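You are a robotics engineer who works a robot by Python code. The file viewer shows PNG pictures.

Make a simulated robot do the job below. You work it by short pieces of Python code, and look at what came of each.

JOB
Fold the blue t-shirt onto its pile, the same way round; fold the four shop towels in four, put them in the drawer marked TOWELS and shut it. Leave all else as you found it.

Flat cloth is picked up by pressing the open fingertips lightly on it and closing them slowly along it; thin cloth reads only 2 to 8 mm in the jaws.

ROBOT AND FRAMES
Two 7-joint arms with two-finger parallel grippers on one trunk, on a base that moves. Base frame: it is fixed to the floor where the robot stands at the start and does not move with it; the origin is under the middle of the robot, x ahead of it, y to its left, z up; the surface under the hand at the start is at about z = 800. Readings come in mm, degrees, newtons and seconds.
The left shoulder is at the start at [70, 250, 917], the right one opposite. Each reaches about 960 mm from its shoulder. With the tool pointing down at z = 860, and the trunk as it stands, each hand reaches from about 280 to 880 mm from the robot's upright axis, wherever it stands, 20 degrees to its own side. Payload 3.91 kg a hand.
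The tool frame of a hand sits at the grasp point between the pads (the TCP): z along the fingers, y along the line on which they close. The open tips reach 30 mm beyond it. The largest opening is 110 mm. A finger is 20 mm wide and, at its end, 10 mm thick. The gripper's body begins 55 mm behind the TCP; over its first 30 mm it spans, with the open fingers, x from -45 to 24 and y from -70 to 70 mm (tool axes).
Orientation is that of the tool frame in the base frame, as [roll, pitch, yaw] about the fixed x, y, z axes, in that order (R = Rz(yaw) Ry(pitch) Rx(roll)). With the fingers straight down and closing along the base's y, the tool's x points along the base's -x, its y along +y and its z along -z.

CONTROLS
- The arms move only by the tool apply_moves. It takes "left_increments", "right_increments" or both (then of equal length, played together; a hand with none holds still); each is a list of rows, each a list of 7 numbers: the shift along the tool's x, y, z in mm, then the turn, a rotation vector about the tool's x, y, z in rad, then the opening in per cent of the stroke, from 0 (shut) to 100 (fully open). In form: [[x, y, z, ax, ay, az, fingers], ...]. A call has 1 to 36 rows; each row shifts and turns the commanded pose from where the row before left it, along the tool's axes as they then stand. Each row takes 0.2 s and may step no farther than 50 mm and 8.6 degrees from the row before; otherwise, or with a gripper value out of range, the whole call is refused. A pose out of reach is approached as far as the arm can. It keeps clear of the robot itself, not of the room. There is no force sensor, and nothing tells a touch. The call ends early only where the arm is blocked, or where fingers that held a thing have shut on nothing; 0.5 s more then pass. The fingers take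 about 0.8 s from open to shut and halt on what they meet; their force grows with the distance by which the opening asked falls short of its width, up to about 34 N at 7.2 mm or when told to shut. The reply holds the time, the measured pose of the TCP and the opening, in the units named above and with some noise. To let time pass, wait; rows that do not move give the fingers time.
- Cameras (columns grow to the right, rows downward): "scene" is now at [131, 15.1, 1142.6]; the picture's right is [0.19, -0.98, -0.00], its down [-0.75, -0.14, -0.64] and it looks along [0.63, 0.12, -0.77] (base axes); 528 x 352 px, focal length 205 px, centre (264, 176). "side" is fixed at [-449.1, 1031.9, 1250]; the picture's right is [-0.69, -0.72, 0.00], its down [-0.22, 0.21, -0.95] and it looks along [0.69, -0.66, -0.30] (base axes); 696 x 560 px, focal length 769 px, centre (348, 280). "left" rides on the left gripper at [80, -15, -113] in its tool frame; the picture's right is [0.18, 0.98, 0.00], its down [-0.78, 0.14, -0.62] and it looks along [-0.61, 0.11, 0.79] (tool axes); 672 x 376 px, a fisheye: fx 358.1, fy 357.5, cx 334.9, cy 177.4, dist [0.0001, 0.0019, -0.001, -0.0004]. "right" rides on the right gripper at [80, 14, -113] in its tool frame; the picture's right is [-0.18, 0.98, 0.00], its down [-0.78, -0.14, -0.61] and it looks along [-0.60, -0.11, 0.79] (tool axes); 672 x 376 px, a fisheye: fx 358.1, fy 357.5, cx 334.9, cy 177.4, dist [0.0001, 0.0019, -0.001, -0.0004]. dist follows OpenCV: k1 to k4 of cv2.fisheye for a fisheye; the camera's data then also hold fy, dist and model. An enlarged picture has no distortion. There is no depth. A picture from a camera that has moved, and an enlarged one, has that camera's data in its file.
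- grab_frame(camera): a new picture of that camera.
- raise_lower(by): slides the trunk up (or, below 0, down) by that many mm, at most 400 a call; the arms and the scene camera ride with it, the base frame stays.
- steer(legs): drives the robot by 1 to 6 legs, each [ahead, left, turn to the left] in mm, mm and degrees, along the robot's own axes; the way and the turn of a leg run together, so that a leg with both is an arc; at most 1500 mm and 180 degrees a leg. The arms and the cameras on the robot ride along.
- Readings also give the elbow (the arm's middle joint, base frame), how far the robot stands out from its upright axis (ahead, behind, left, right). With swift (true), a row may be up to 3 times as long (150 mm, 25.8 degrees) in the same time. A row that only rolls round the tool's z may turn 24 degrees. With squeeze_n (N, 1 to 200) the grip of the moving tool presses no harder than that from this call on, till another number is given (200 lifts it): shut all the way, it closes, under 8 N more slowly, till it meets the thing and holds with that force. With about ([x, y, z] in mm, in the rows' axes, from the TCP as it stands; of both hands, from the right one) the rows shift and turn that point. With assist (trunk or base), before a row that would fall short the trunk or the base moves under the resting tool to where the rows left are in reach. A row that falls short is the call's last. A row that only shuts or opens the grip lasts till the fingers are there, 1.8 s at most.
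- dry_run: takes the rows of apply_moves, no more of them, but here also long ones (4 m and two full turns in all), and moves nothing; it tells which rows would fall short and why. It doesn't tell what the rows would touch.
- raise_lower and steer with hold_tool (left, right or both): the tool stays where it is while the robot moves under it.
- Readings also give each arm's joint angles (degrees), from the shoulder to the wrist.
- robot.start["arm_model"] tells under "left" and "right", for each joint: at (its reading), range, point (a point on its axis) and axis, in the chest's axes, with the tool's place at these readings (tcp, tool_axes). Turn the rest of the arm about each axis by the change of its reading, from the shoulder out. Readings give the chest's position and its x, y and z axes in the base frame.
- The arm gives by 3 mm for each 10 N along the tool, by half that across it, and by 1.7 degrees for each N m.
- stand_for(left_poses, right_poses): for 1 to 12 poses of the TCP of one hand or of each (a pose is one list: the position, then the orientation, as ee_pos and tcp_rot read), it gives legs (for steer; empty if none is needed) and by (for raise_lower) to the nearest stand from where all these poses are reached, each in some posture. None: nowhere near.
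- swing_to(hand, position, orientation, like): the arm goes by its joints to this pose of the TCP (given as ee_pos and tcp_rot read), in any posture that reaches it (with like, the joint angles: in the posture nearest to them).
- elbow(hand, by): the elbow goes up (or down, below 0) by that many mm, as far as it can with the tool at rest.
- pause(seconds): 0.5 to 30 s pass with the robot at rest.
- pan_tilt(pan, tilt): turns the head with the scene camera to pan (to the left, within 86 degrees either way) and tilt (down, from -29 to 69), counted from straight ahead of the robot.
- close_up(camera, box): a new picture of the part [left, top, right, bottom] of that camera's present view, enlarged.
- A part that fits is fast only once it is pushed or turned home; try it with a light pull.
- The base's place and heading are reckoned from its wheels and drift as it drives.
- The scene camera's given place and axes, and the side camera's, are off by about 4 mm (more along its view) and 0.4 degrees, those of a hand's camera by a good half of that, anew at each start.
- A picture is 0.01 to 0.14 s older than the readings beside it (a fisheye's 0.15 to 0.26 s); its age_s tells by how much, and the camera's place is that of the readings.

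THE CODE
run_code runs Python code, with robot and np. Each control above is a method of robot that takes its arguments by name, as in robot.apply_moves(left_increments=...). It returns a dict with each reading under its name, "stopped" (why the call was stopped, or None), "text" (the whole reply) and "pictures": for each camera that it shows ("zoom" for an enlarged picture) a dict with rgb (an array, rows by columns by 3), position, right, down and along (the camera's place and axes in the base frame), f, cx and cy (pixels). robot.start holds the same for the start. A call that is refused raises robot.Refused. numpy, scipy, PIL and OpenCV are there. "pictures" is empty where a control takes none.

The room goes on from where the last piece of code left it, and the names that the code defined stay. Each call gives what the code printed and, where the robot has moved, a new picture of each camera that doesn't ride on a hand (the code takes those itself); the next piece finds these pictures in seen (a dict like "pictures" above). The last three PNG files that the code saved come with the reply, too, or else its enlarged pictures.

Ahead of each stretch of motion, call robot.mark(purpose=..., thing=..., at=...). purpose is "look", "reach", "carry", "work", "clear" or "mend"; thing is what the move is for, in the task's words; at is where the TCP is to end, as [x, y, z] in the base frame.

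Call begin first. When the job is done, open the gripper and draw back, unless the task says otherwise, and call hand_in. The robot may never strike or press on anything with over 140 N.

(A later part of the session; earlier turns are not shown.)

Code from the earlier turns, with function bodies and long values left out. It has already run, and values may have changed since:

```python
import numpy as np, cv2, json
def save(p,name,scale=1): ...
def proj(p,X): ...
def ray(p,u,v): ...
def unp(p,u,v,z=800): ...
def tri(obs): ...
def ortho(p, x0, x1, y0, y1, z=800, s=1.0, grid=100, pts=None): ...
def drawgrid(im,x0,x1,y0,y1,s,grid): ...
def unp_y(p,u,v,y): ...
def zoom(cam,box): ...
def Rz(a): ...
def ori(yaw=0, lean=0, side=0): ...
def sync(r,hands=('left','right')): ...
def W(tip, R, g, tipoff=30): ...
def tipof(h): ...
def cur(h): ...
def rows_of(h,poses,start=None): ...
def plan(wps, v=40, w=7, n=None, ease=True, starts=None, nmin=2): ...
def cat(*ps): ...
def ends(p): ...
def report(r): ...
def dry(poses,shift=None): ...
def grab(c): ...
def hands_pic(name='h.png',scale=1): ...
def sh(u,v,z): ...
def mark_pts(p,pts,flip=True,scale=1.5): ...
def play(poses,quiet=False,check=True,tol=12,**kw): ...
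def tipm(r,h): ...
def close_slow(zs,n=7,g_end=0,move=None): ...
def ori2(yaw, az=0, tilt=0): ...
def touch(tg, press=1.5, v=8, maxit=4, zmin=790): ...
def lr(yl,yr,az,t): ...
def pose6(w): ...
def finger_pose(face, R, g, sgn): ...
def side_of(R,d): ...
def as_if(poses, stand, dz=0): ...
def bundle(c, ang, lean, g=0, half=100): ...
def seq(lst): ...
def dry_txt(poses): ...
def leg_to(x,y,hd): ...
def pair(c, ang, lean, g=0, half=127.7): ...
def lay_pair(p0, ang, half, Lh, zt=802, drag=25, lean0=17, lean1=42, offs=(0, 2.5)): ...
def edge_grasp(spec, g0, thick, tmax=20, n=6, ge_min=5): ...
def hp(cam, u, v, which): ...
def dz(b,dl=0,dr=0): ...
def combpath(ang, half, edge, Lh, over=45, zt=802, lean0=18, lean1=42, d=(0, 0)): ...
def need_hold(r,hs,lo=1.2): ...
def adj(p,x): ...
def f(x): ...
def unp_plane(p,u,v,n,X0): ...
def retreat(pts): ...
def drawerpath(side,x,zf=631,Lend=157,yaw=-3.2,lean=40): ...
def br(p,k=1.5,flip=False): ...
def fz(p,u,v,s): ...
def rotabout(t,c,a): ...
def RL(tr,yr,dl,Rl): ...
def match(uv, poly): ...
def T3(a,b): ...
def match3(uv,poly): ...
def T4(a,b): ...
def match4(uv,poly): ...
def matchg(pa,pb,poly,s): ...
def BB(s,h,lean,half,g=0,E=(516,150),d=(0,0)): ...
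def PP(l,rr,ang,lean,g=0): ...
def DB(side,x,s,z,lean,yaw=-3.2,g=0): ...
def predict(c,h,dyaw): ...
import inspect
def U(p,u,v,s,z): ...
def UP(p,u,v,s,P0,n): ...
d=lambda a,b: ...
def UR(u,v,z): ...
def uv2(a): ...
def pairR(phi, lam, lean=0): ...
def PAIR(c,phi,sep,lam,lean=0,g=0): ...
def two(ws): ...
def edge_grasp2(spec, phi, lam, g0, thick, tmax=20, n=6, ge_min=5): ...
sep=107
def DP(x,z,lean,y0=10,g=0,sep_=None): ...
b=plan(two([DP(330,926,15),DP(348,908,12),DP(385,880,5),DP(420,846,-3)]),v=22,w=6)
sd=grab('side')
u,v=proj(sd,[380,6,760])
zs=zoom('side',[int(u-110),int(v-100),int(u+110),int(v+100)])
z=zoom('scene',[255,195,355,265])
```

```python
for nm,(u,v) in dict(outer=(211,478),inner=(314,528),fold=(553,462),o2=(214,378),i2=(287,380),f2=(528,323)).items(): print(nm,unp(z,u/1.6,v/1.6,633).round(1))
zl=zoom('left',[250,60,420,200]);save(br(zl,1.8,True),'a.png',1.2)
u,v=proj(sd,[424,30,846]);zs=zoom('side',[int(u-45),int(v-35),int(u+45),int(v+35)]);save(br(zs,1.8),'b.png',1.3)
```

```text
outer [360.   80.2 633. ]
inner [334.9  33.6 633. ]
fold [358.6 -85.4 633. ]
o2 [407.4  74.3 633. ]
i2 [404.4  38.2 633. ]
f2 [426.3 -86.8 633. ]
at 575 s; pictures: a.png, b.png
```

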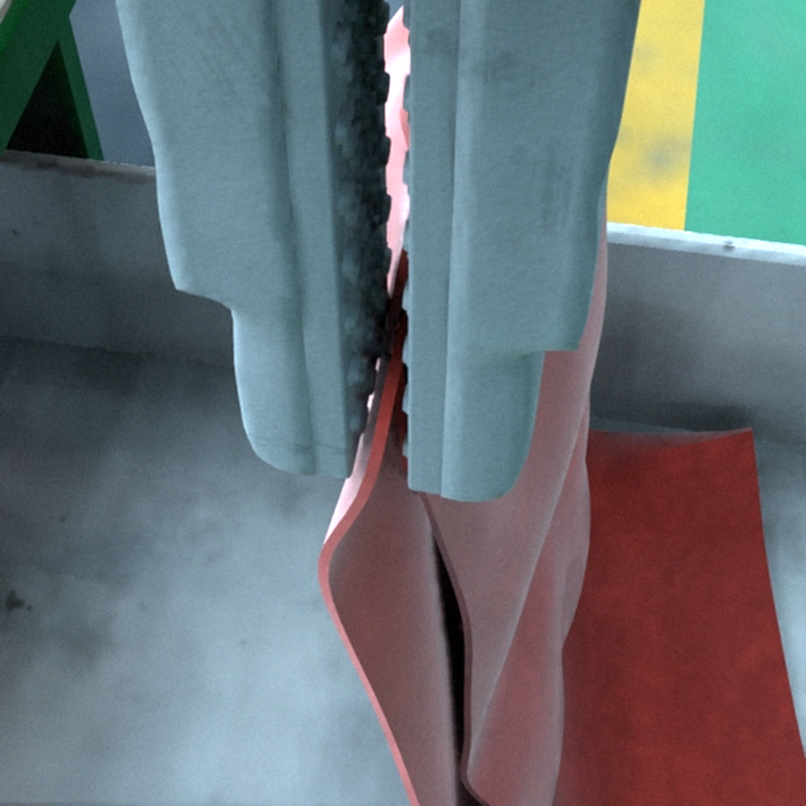

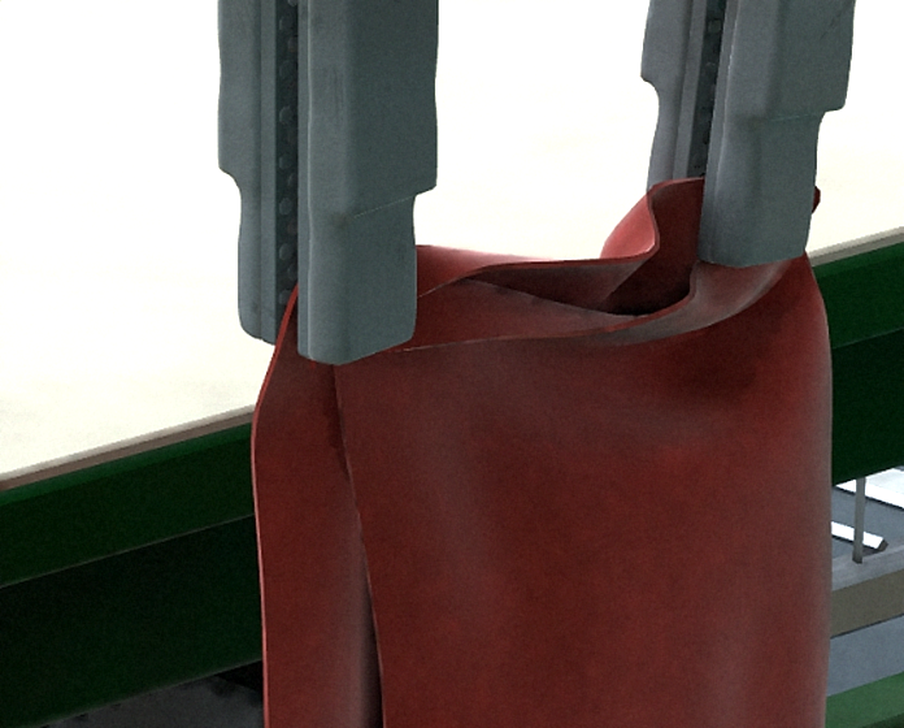

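```python
robot.mark(purpose='work',thing='red shop towel',at=[368,10,710])
b=plan(two([DP(465,802,-18,12),DP(495,766,-30,13),DP(478,762,-29,13),DP(443,754,-25,13),DP(406,728,-18,13),DP(382,697,-14,13),DP(374,678,-12,13)]),v=22,w=6)
r=play(b)
z=zoom('scene',[255,195,355,265]);save(br(z,1.8),'a.png',1.6)
zl=zoom('left',[150,0,520,260]);zr=zoom('right',[150,0,520,260])
save(np.hstack([br(zl,1.6,True),br(zr,1.6,True)]),'c.png',1.1)
```

```text
left tip [377.7  66.1 678.2] err [0.8 0.1 0.2] rot err 0.3 w 4.1 q [55, 7, -115, 103, 35, -75, 23] elb [455, 414, 1010]
right tip [370.1 -40.  679.5] err [-0.9  0.9  1.5] rot err 0.2 w 3.0 q [60, 43, -124, 121, 22, -61, 16] elb [348, -372, 1081]
at 578 s; pictures: scene, side, a.png, c.png
```

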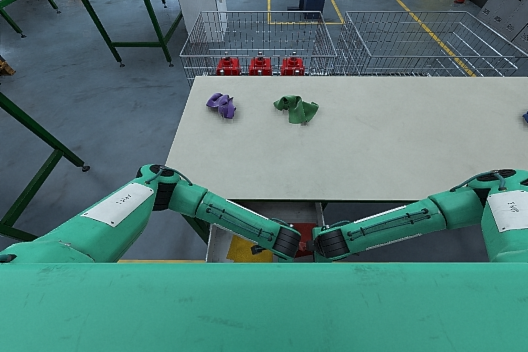

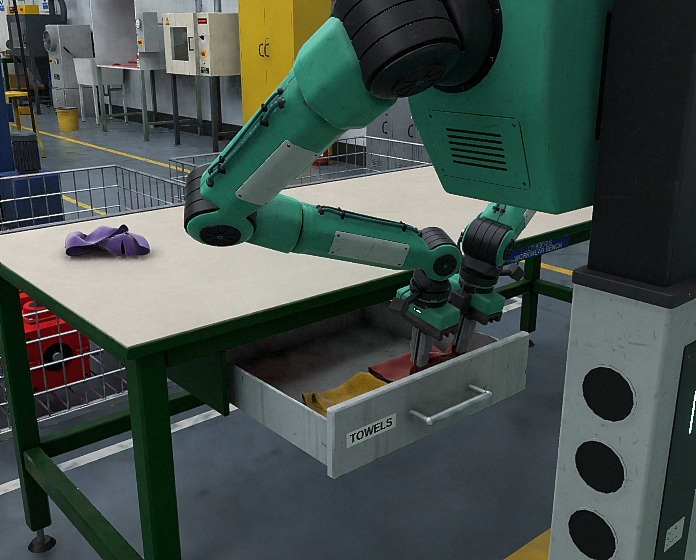

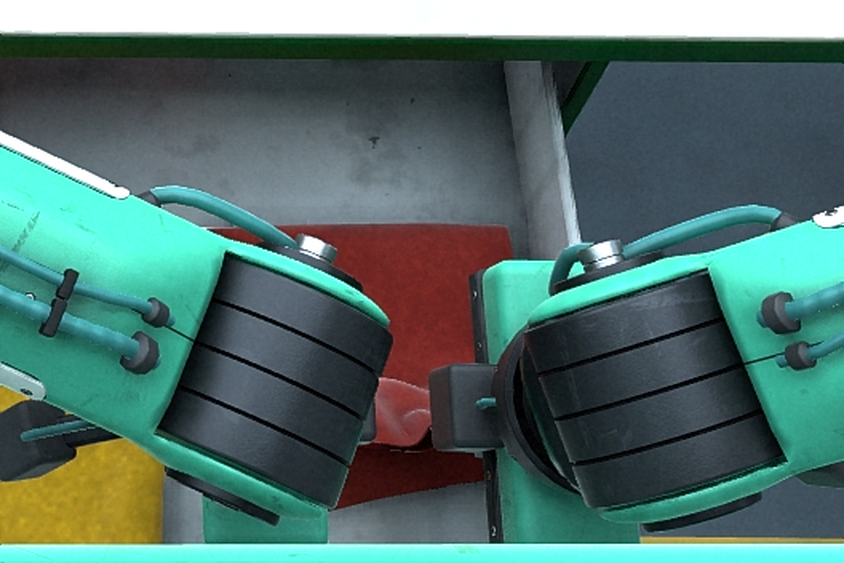

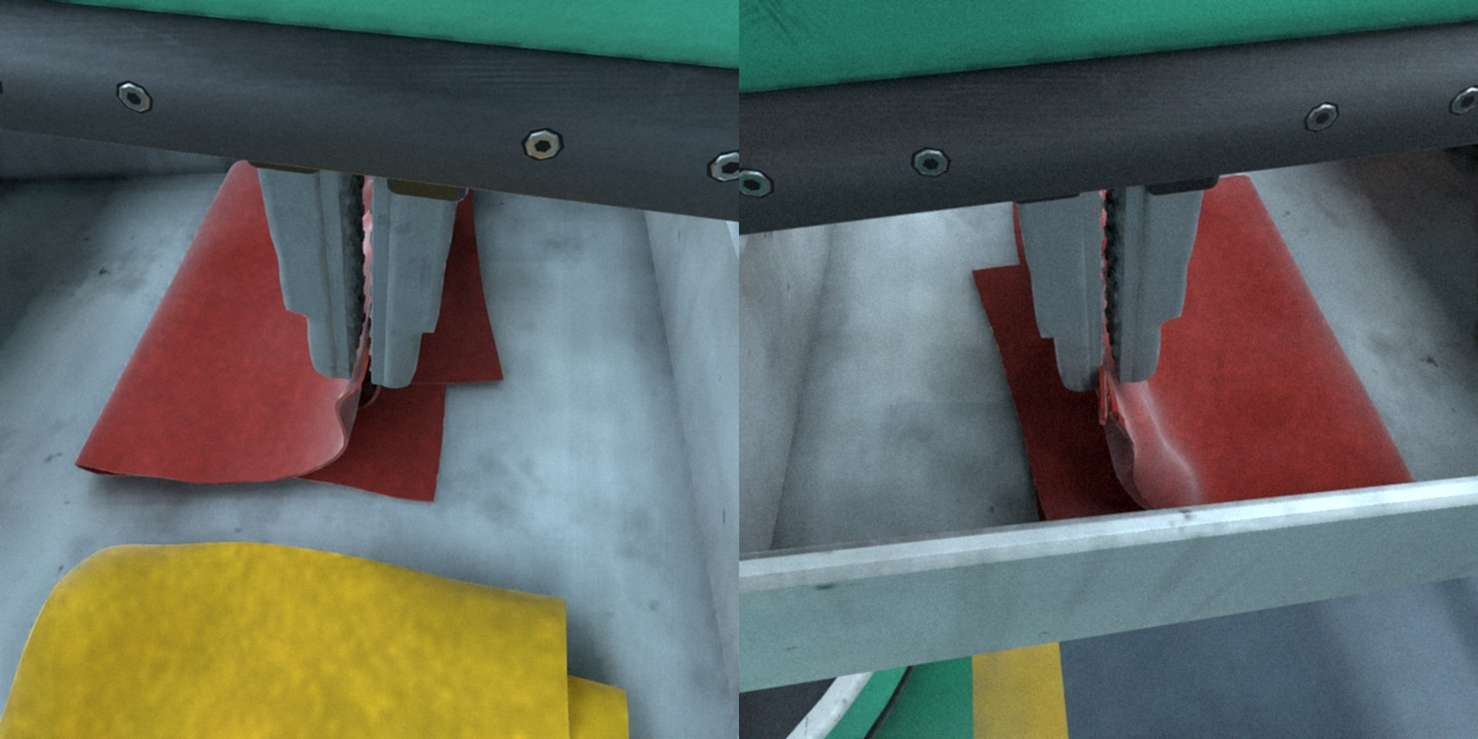

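```python
print('fold L',U(zl,78,465,1.1,640),U(zl,78,465,1.1,646),'low',U(zl,433,500,1.1,632),'inner',U(zl,502,379,1.1,634))
print(unp(z,240/1.6,227/1.6,642).round(1),unp(z,507/1.6,226/1.6,642).round(1))
print('panel top inner',UR(760,700,729))
S=seen['side'];print(tri([fz(zl,78,465,1.1),(z,222/1.6,228/1.6)]))
```

```text
fold L [485.8  84.5 640. ] [480.6  87.2 646. ] low [365.   87.6 632. ] inner [343.6  46.3 634. ]
[481.5  54.1 642. ] [474.7 -84.1 642. ]
panel top inner [ 304.3 -111.1  729. ]
(array([495.02811356,  69.18730836, 621.62213829]), [9.714427954714365, 9.714427954714344])
at 578 s; pictures: none, as the robot has not moved
```

```python
robot.mark(purpose='mend',thing='red shop towel',at=[485,5,756])
b=plan(two([DP(388,735,-10,13),DP(385,810,0,13),DP(350,890,12,13),DP(306,934,22,13),DP(298,922,22,13),DP(316,905,17,13),DP(352,878,8,13),DP(390,845,-2,13),DP(435,800,-16,13),DP(478,757,-30,13),DP(500,733,-37,13)]),v=26,w=6)
print(len(b['left']))
r=play(b)
z=zoom('scene',[255,195,355,265]);save(br(z,1.8),'a.png',1.6)
zl=zoom('left',[150,0,520,260]);zr=zoom('right',[150,0,520,260])
L,R=hands_pic('c.png',1.3)
sd=grab('side');u,v=proj(sd,[450,6,700]);zs=zoom('side',[int(u-70),int(v-60),int(u+70),int(v+60)]);save(br(zs,1.6),'b.png',1.3)
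```

```text
23
left tip [503.1  59.1 732.7] err [ 0.2  0.1 -0.3] rot err 0.4 w 3.8 q [63, 6, -118, 101, 18, -80, 28] elb [483, 403, 1056]
right tip [495.9 -46.6 734.4] err [-0.9  1.3  1.5] rot err 0.6 w 2.7 q [63, 43, -121, 119, 2, -67, 22] elb [356, -374, 1100]
at 583 s; pictures: scene, side, a.png, c.png, b.png
```

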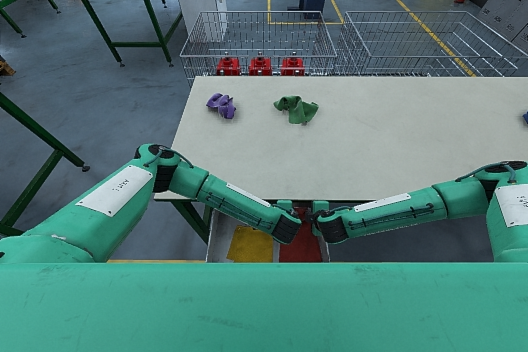

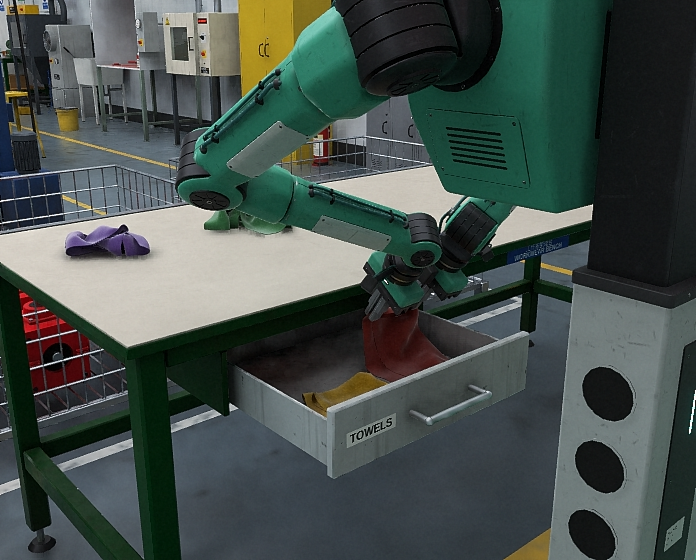

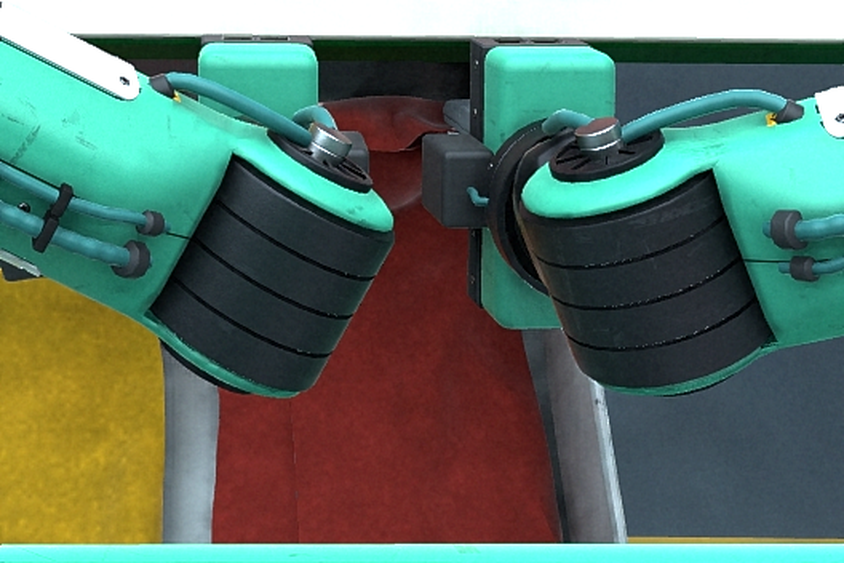

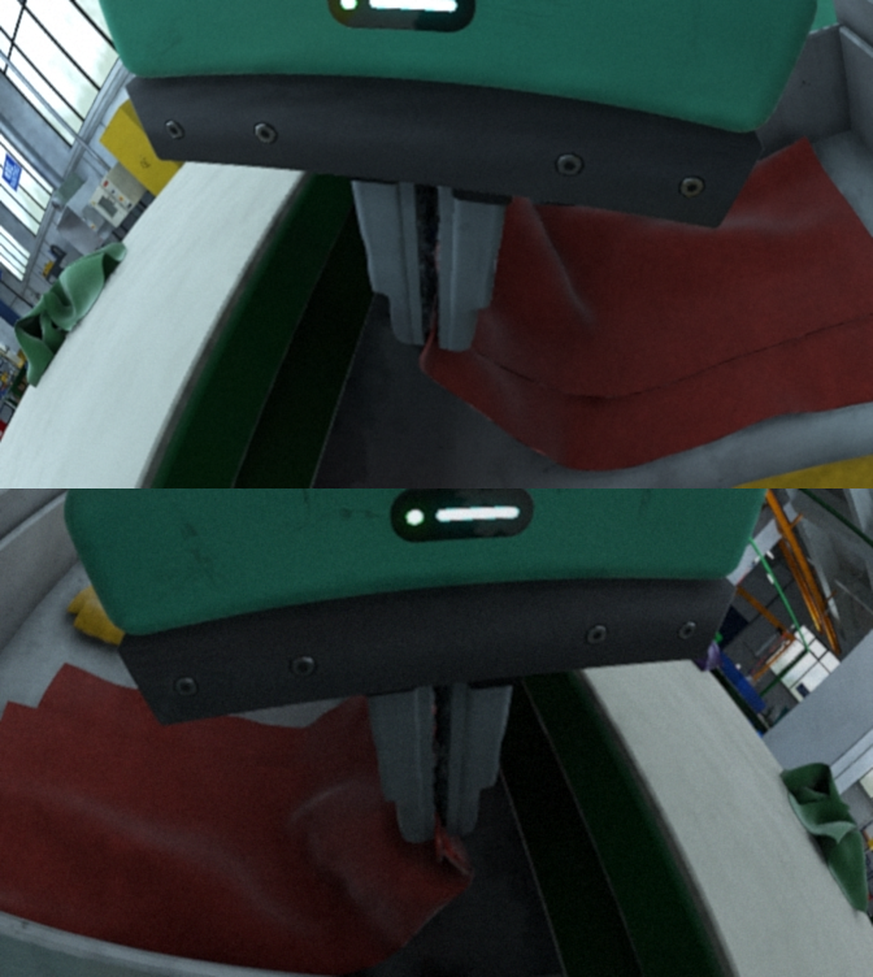

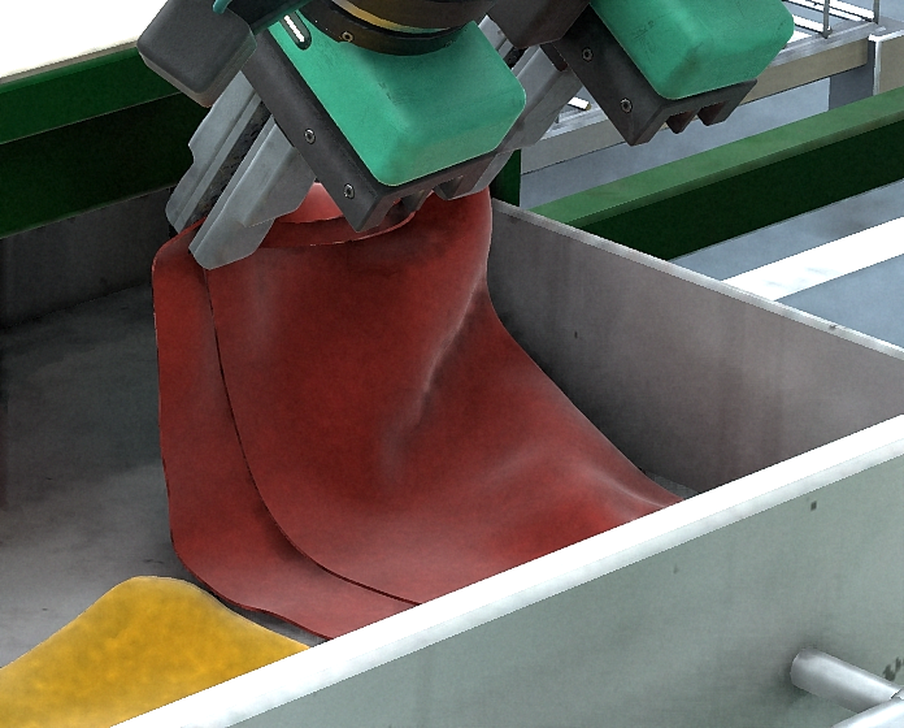

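```python
print('outer',U(R,65,663-488.8,1.3,632),'inner',U(R,8,703-488.8,1.3,634),'foldcorner',U(L,807,140,1.3,636))
for nm,(u,v) in dict(k=(490,305),a=(560,390),b=(680,500)).items():
    d=ray(zs,u/1.3,v/1.3);t=(-78-zs['position'][1])/d[1];print(nm,(zs['position']+t*d).round(1))
for nm,(u,v) in dict(t=(153,265),k=(175,555),a=(240,608),b=(330,638)).items():
    d=ray(zs,u/1.3,v/1.3);t=(76-zs['position'][1])/d[1];print(nm,(zs['position']+t*d).round(1))
```

```text
outer [332.2  86.  632. ] inner [311.9  42.3 634. ] foldcorner [319.4 -69.6 636. ]
k [510.2 -78.  681.5]
a [478.6 -78.  660.2]
b [426.4 -78.  637.1]
t [515.4  76.  734.7]
k [504.7  76.  639.9]
a [475.9  76.  631.4]
b [437.5  76.  634.3]
at 583 s; pictures: none, as the robot has not moved
```

```python
robot.mark(purpose='work',thing='red shop towel',at=[365,13,705])
b=plan(two([DP(470,724,-34,13),DP(430,710,-25,13),DP(395,692,-15,13),DP(370,675,-9,13)]),v=18,w=5)
r=play(b)
z=zoom('scene',[255,195,355,265]);save(br(z,1.8),'a.png',1.6)
zl=zoom('left',[150,0,520,260]);zr=zoom('right',[150,0,520,260])
save(np.hstack([br(zl,1.6,True),br(zr,1.6,True)]),'c.png',1.1)
sd=grab('side');u,v=proj(sd,[450,6,700]);zs=zoom('side',[int(u-70),int(v-60),int(u+70),int(v+60)]);save(br(zs,1.6),'b.png',1.3)
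```

```text
left tip [373.6  66.6 675.5] err [0.6 0.4 0.5] rot err 0.2 w 3.8 q [56, 7, -115, 102, 38, -73, 22] elb [456, 415, 1013]
right tip [366.2 -39.2 676.6] err [-0.7  1.3  1.6] rot err 0.4 w 2.7 q [61, 42, -125, 120, 26, -59, 16] elb [355, -369, 1087]
at 586 s; pictures: scene, side, a.png, c.png, b.png
```

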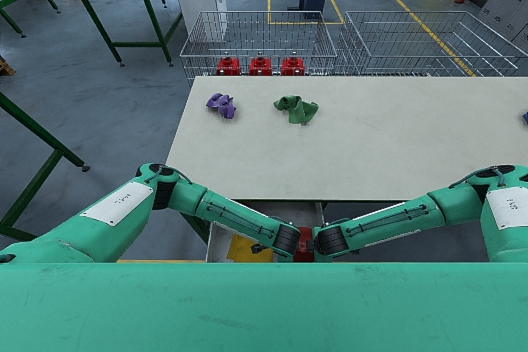

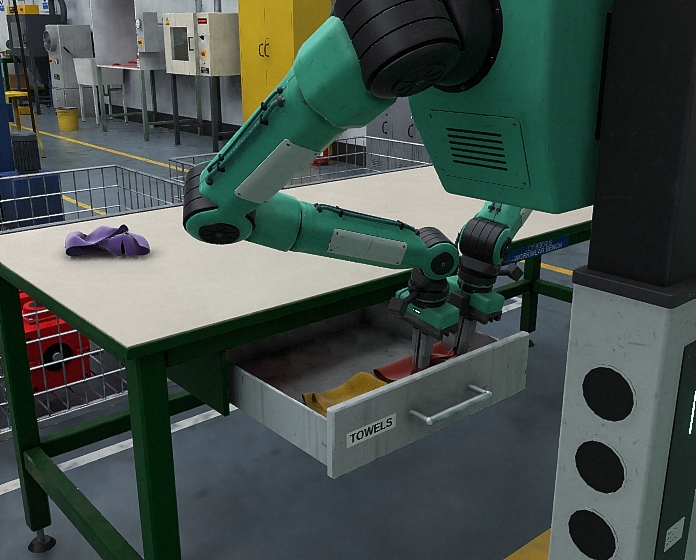

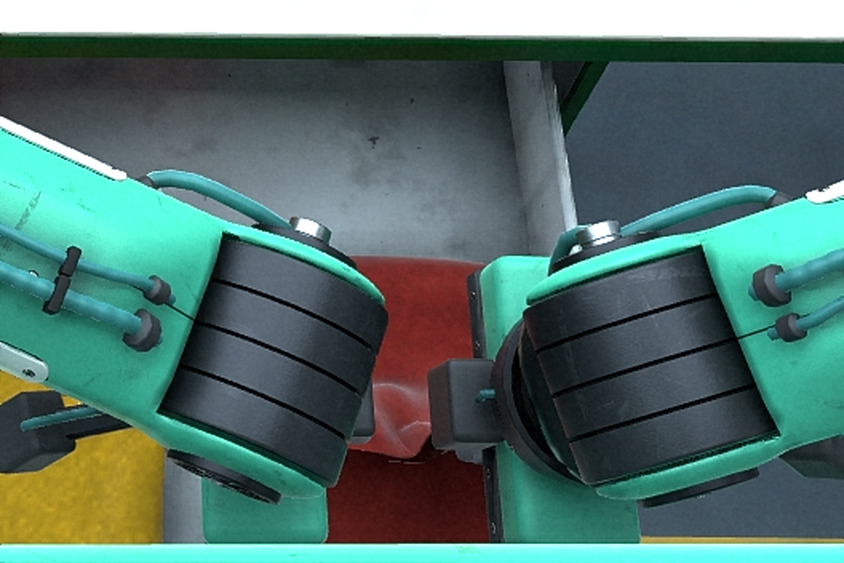

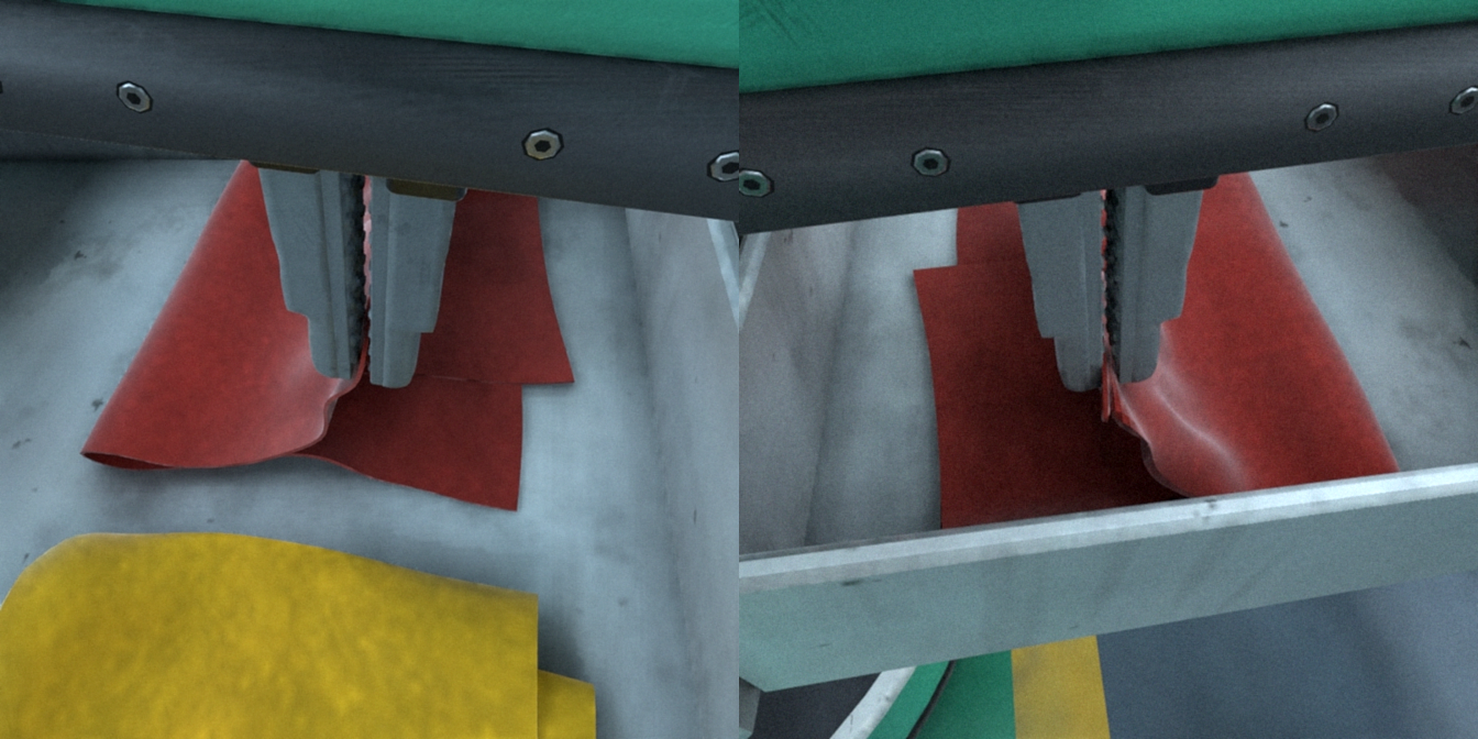

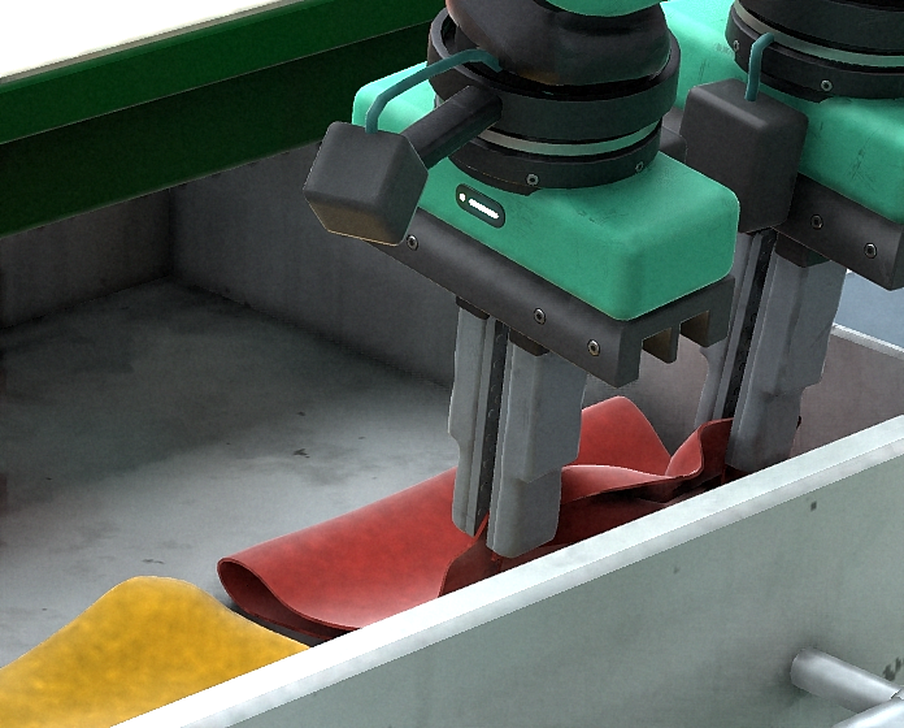

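```python
print('fold L',U(zl,82,454,1.1,645),U(zl,82,454,1.1,652),'low',U(zl,517,510,1.1,632),'inner',U(zl,573,381,1.1,634),'bend',U(zl,300,452,1.1,640))
print(tri([fz(zl,82,454,1.1),(zs,218/1.3,563/1.3)]))
print(unp(z,400/1.6,257/1.6,650).round(1),unp(z,480/1.6,264/1.6,655).round(1))
d=ray(zs,622/1.3,397/1.3);t=(-78-zs['position'][1])/d[1];print((zs['position']+t*d).round(1))
```

```text
fold L [470.5  86.8 645. ] [465.   89.8 652. ] low [334.4  90.1 632. ] inner [314.8  47.3 634. ] bend [400.2  79.8 640. ]
(array([467.26050936,  91.23050717, 652.96114013]), [2.7880255986605946, 2.788025598660459])
[458.5 -24.5 650. ] [450.9 -63.1 655. ]
[452.2 -78.  665.6]
at 586 s; pictures: none, as the robot has not moved
```

```python
robot.mark(purpose='work',thing='red shop towel',at=[354,13,690])
a=plan(two([DP(356,659,-4,13)]),v=12,w=4)
play(a,quiet=True)
robot.mark(purpose='clear',thing='red shop towel',at=[380,20,850])
o=plan(two([DP(354,659,-4,13,g=16)]),n=2,ease=False)
b=plan(two([DP(332,664,-2,13,g=20),DP(326,700,0,13,g=24),DP(360,800,0,20,g=30,sep_=140)]),v=22,w=5,starts=ends(o))
play(cat(o,b))
z=zoom('scene',[215,195,335,275]);save(br(z,1.6),'a.png',1.6)
L,R=hands_pic('c.png',1.3)
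sd=grab('side');u,v=proj(sd,[420,60,680]);zs=zoom('side',[int(u-70),int(v-60),int(u+70),int(v+60)]);save(br(zs,1.6),'b.png',1.3)
```

```text
left tip [364.7  90.3 801.1] err [0.8 0.  1.1] rot err 0.2 w 30.5 q [65, 13, -106, 117, 57, -80, 20] elb [490, 451, 1074]
right tip [356.2 -48.1 801.9] err [0.  1.4 1.9] rot err 0.3 w 30.8 q [74, 50, -119, 135, 50, -66, 5] elb [346, -407, 1160]
at 590 s; pictures: scene, side, a.png, c.png, b.png
```

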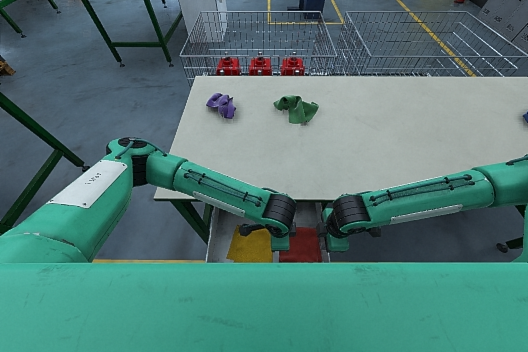

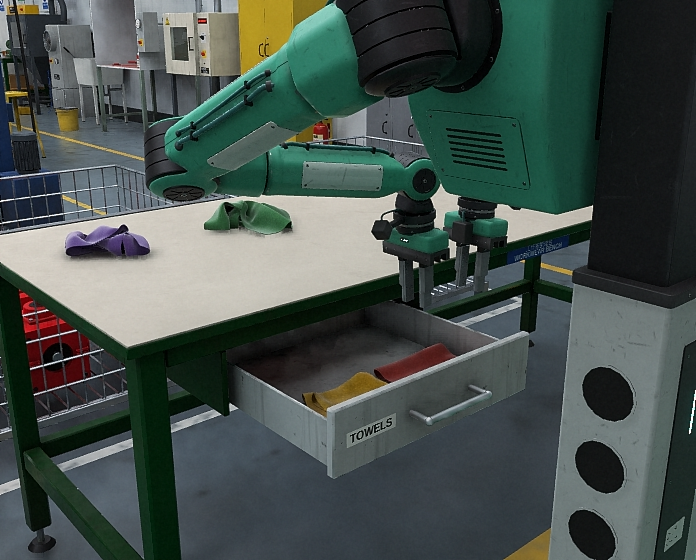

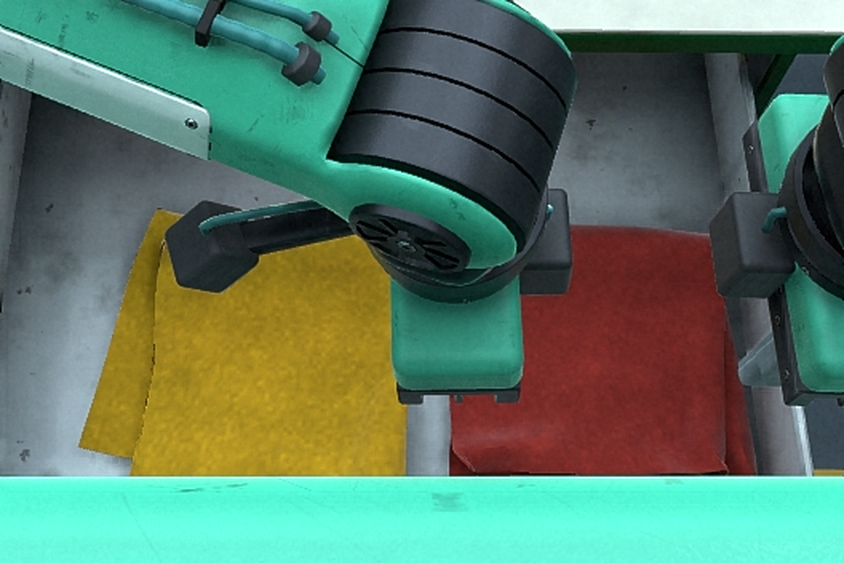

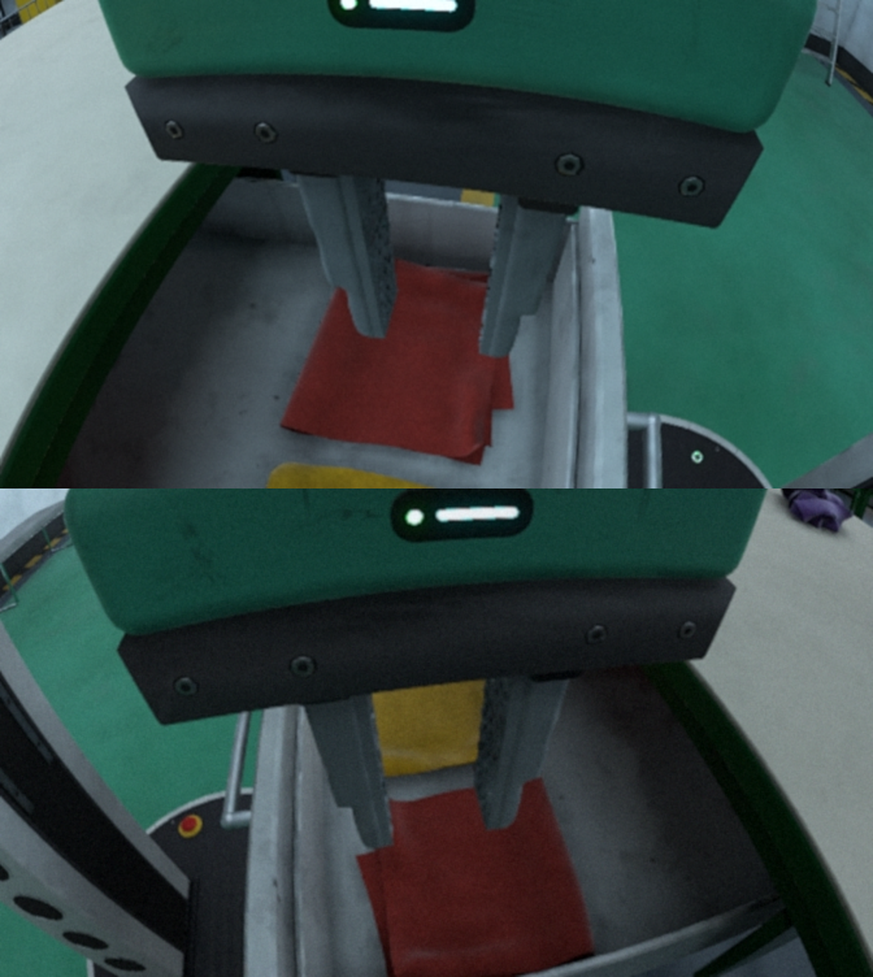

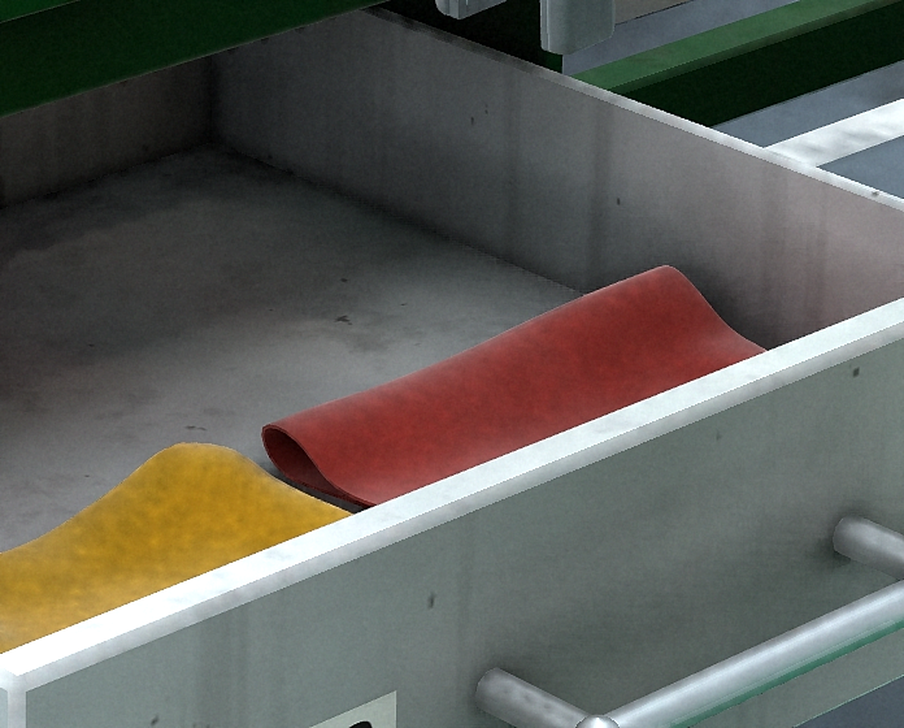

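```python
print('back right floor corner',unp(zs,207/1.3,146/1.3,630).round(1),'back wall foot',unp(zs,5/1.3,205/1.3,630).round(1),'right foot',unp(zs,580/1.3,292/1.3,630).round(1))
zl=zoom('left',[180,0,520,230]);zr=zoom('right',[180,0,520,230])
save(np.hstack([br(zl,1.9,True),br(zr,1.9,True)]),'c.png',1.1)
save(br(ortho(z,280,560,-120,360,z=640,s=2.0,grid=50),1.5),'a.png')
save(br(ortho(L,260,720,-140,200,z=633,s=2.0,grid=50),2.0),'b.png')
```

```text
back right floor corner [ 697.6 -110.6  630. ] back wall foot [705.6 -16.6 630. ] right foot [ 510.5 -104.9  630. ]
Traceback (most recent call last):
  File "code198", line 4, in <module>
    save(br(ortho(z,280,560,-120,360,z=640,s=2.0,grid=50),1.5),'a.png')
         ~~^^^^^^^^^^^^^^^^^^^^^^^^^^^^^^^^^^^^^^^^^^^^^^^^^^^
  File "code98", line 2, in br
    a=p['rgb'][::-1,::-1] if flip else p['rgb']
                                       ~^^^^^^^
IndexError: only integers, slices (`:`), ellipsis (`...`), numpy.newaxis (`None`) and integer or boolean arrays are valid indices
at 590 s; pictures: c.png
```

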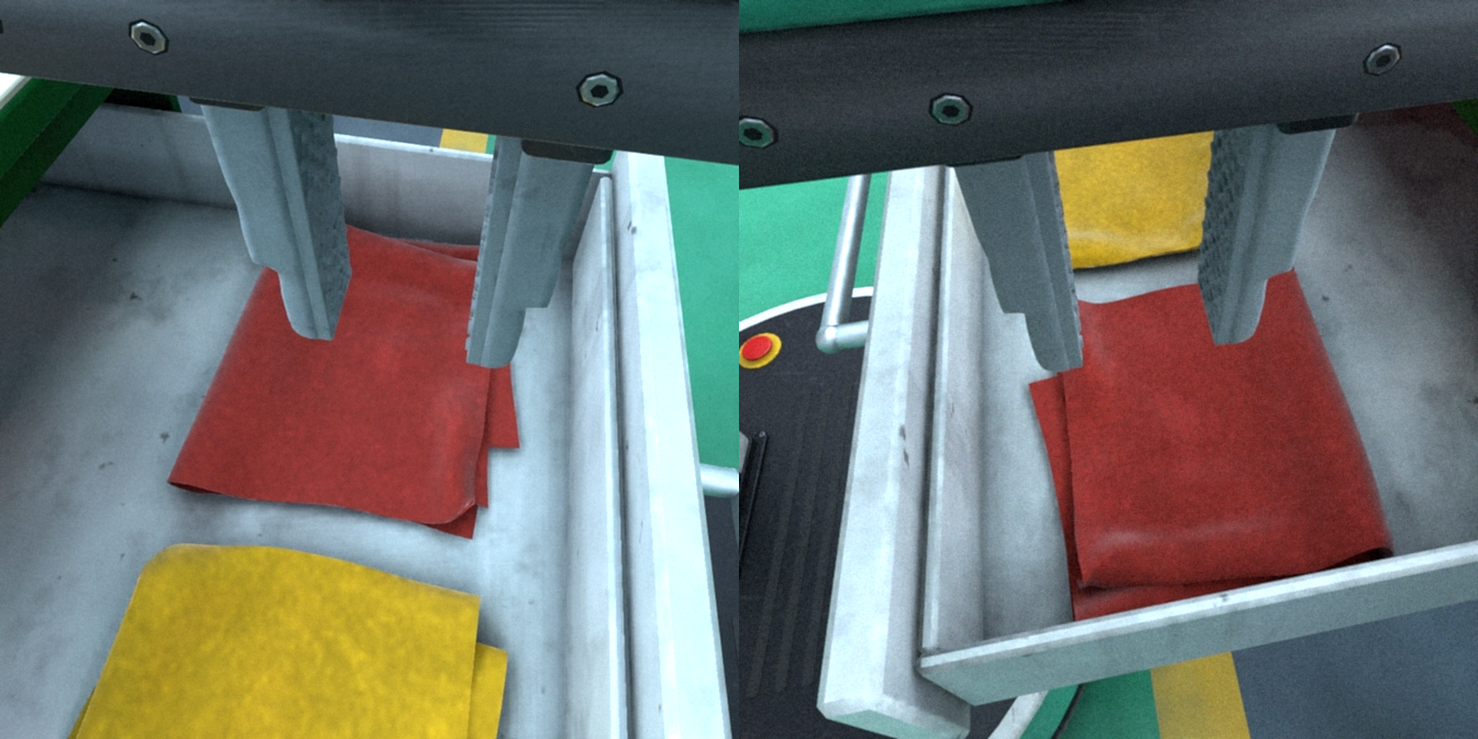

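```python
def bri(a,k): return np.clip(a.astype(float)*k,0,255).astype(np.uint8)
save(bri(ortho(z,280,560,-120,360,z=640,s=2.0,grid=50),1.5),'a.png')
save(bri(ortho(zl,260,620,-140,220,z=637,s=2.2,grid=50),2.0),'b.png')
def SL(h,x,y0,zc,lean,lam=0,g=0):
    R=pairR(-93.2,lam,lean)[0 if h=='left' else 1]
    return W([x,y0-0.056*(x-355),zc+7.5*abs(np.sin(np.radians(lean)))],R,g)
cor=[(354,5),(385,-3),(420,-12),(460,-26),(495,-39),(520,-47)]
a=plan({'left':[SL('left',356,178,720,3),SL('left',356,178,638,5)],'right':[SL('right',354,0,720,3,-3),SL('right',354,0,642,5,-3)]})
b=plan({'left':[SL('left',x+2,178,638,l) for x,l in cor[1:]],'right':[SL('right',x-3,0,642,l,-3) for x,l in cor[1:]]},starts=ends(a))
print(dry_txt(cat(a,b)))
for p,R,g in b['right']: print((p+R.apply([80,14,-113])).round(0),(p+R.apply([0,70,-55])).round(0),(p+R.apply([0,-70,-55])).round(0))
```

```text
every row is in reach
[352. -72. 790.] [298.   8. 729.] [438.  -0. 725.]
[359. -73. 788.] [313.   7. 721.] [453.  -1. 733.]
[369. -73. 785.] [331.   6. 712.] [468.  -2. 741.]
[373. -74. 779.] [344.   5. 702.] [476.  -2. 747.]
[376. -74. 772.] [356.   4. 692.] [482.  -3. 752.]
[379. -74. 763.] [369.   4. 681.] [488.  -3. 755.]
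[385. -74. 752.] [384.   3. 669.] [493.  -3. 757.]
[392. -75. 743.] [399.   2. 659.] [499.  -4. 757.]
[396. -75. 737.] [408.   1. 654.] [503.  -4. 757.]
at 590 s; pictures: scene, side, a.png, b.png
```

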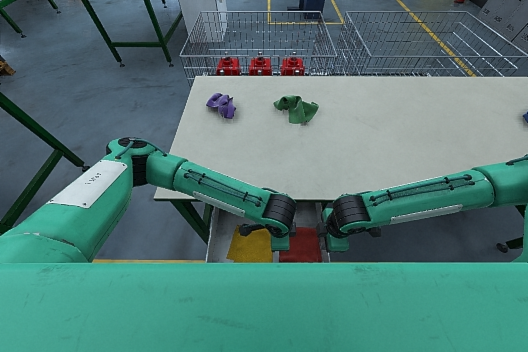

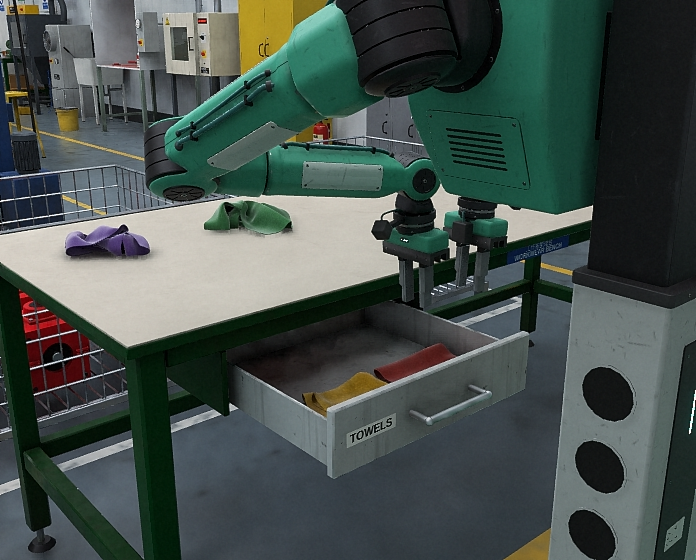

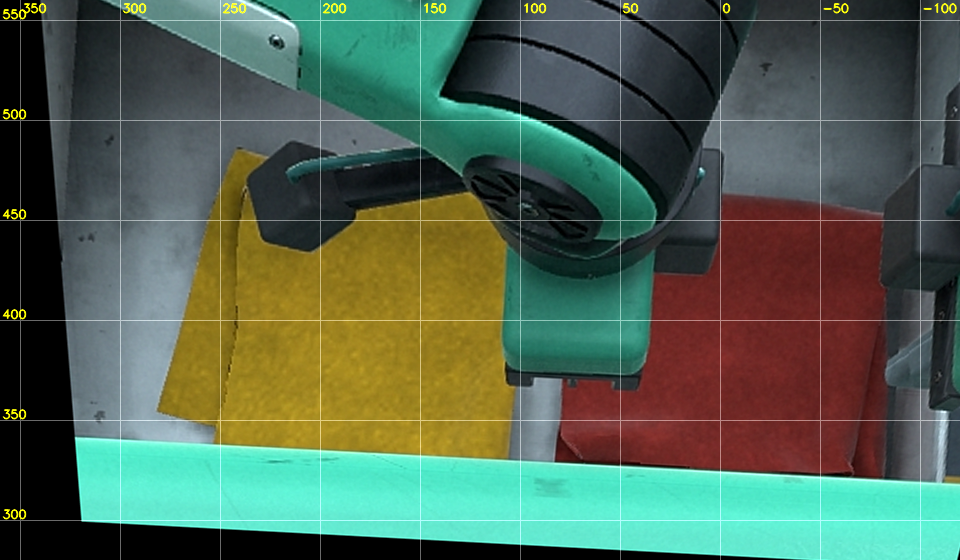

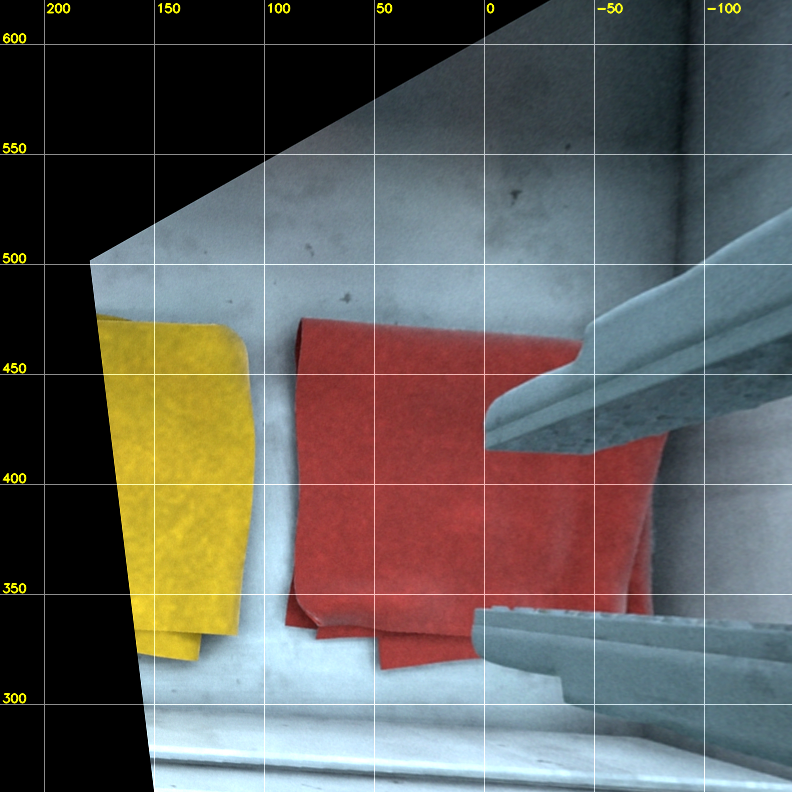

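```python
robot.mark(purpose='reach',thing='folded shop towels in the drawer',at=[360,90,670])
a=plan({'left':[SL('left',361,172,720,3),SL('left',361,178,652,5)],'right':[SL('right',356,-4,720,3,-3),SL('right',356,0,656,5,-3)]},v=30)
play(a,quiet=True)
RL=pairR(-93.2,0,5)[0];RR=pairR(-93.2,-3,5)[1]
c=touch({'left':(361,178,639,RL,0),'right':(356,0,642,RR,0)},v=8,zmin=626)
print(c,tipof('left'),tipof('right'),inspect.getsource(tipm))
zl=zoom('left',[230,50,450,220]);zr=zoom('right',[230,50,450,220])
save(np.hstack([br(zl,1.9,True),br(zr,1.9,True)]),'c.png',1.0)
```

```text
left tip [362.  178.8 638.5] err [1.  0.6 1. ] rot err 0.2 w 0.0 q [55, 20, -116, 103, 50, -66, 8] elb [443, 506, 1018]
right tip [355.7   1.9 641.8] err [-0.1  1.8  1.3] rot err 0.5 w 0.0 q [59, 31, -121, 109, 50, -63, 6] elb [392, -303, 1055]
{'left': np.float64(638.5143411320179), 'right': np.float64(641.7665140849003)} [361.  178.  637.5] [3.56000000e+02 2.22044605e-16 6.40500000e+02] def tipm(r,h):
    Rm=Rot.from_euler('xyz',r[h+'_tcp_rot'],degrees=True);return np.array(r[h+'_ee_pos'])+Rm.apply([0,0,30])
at 593 s; pictures: scene, side, c.png
```

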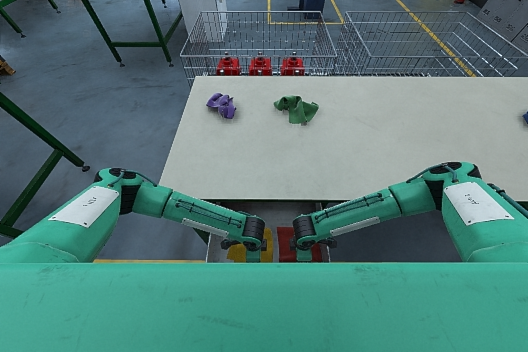

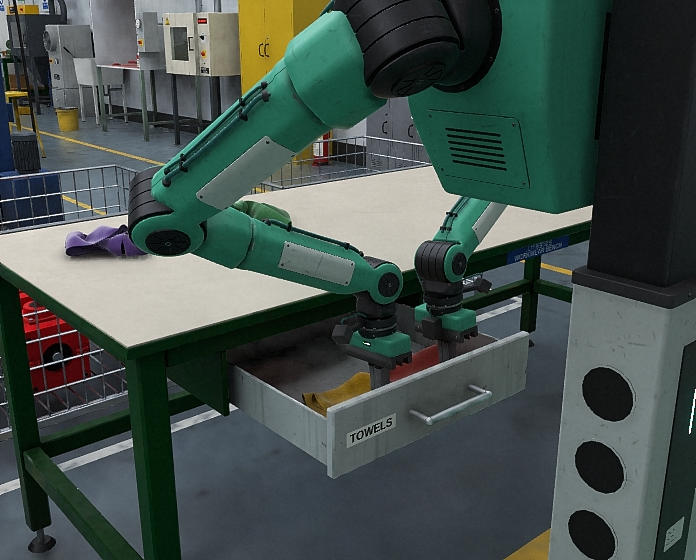

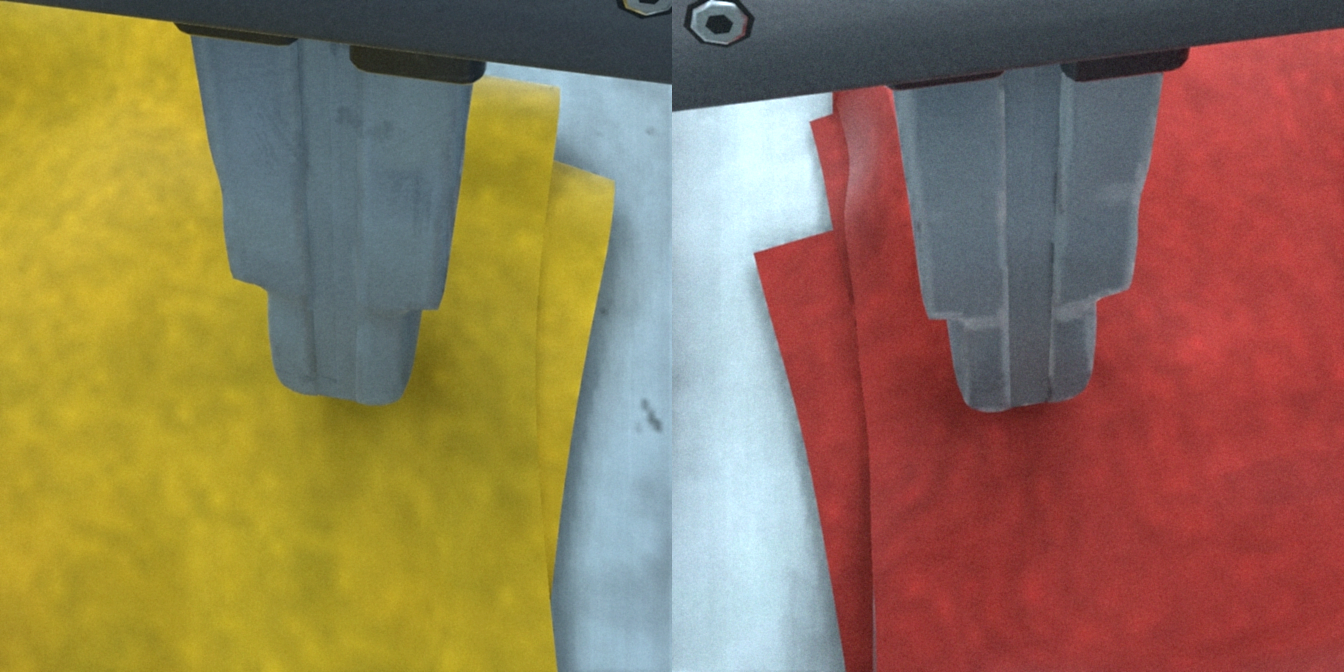

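```python
robot.mark(purpose='work',thing='folded shop towels in the drawer',at=[500,80,665])
r=play(plan({'left':[W([361,178,635],RL,0)],'right':[W([356,0,638],RR,0)]},n=1))
```

```text
left tip [361.3 178.7 636.7] err [0.3 0.6 1.7] rot err 0.1 w 0.0 q [54, 20, -116, 103, 50, -66, 8] elb [442, 505, 1017]
right tip [355.7   1.6 640.1] err [-0.1  1.5  2.1] rot err 0.5 w 0.0 q [59, 30, -121, 108, 50, -63, 6] elb [392, -303, 1055]
at 594 s; pictures: scene, side
```

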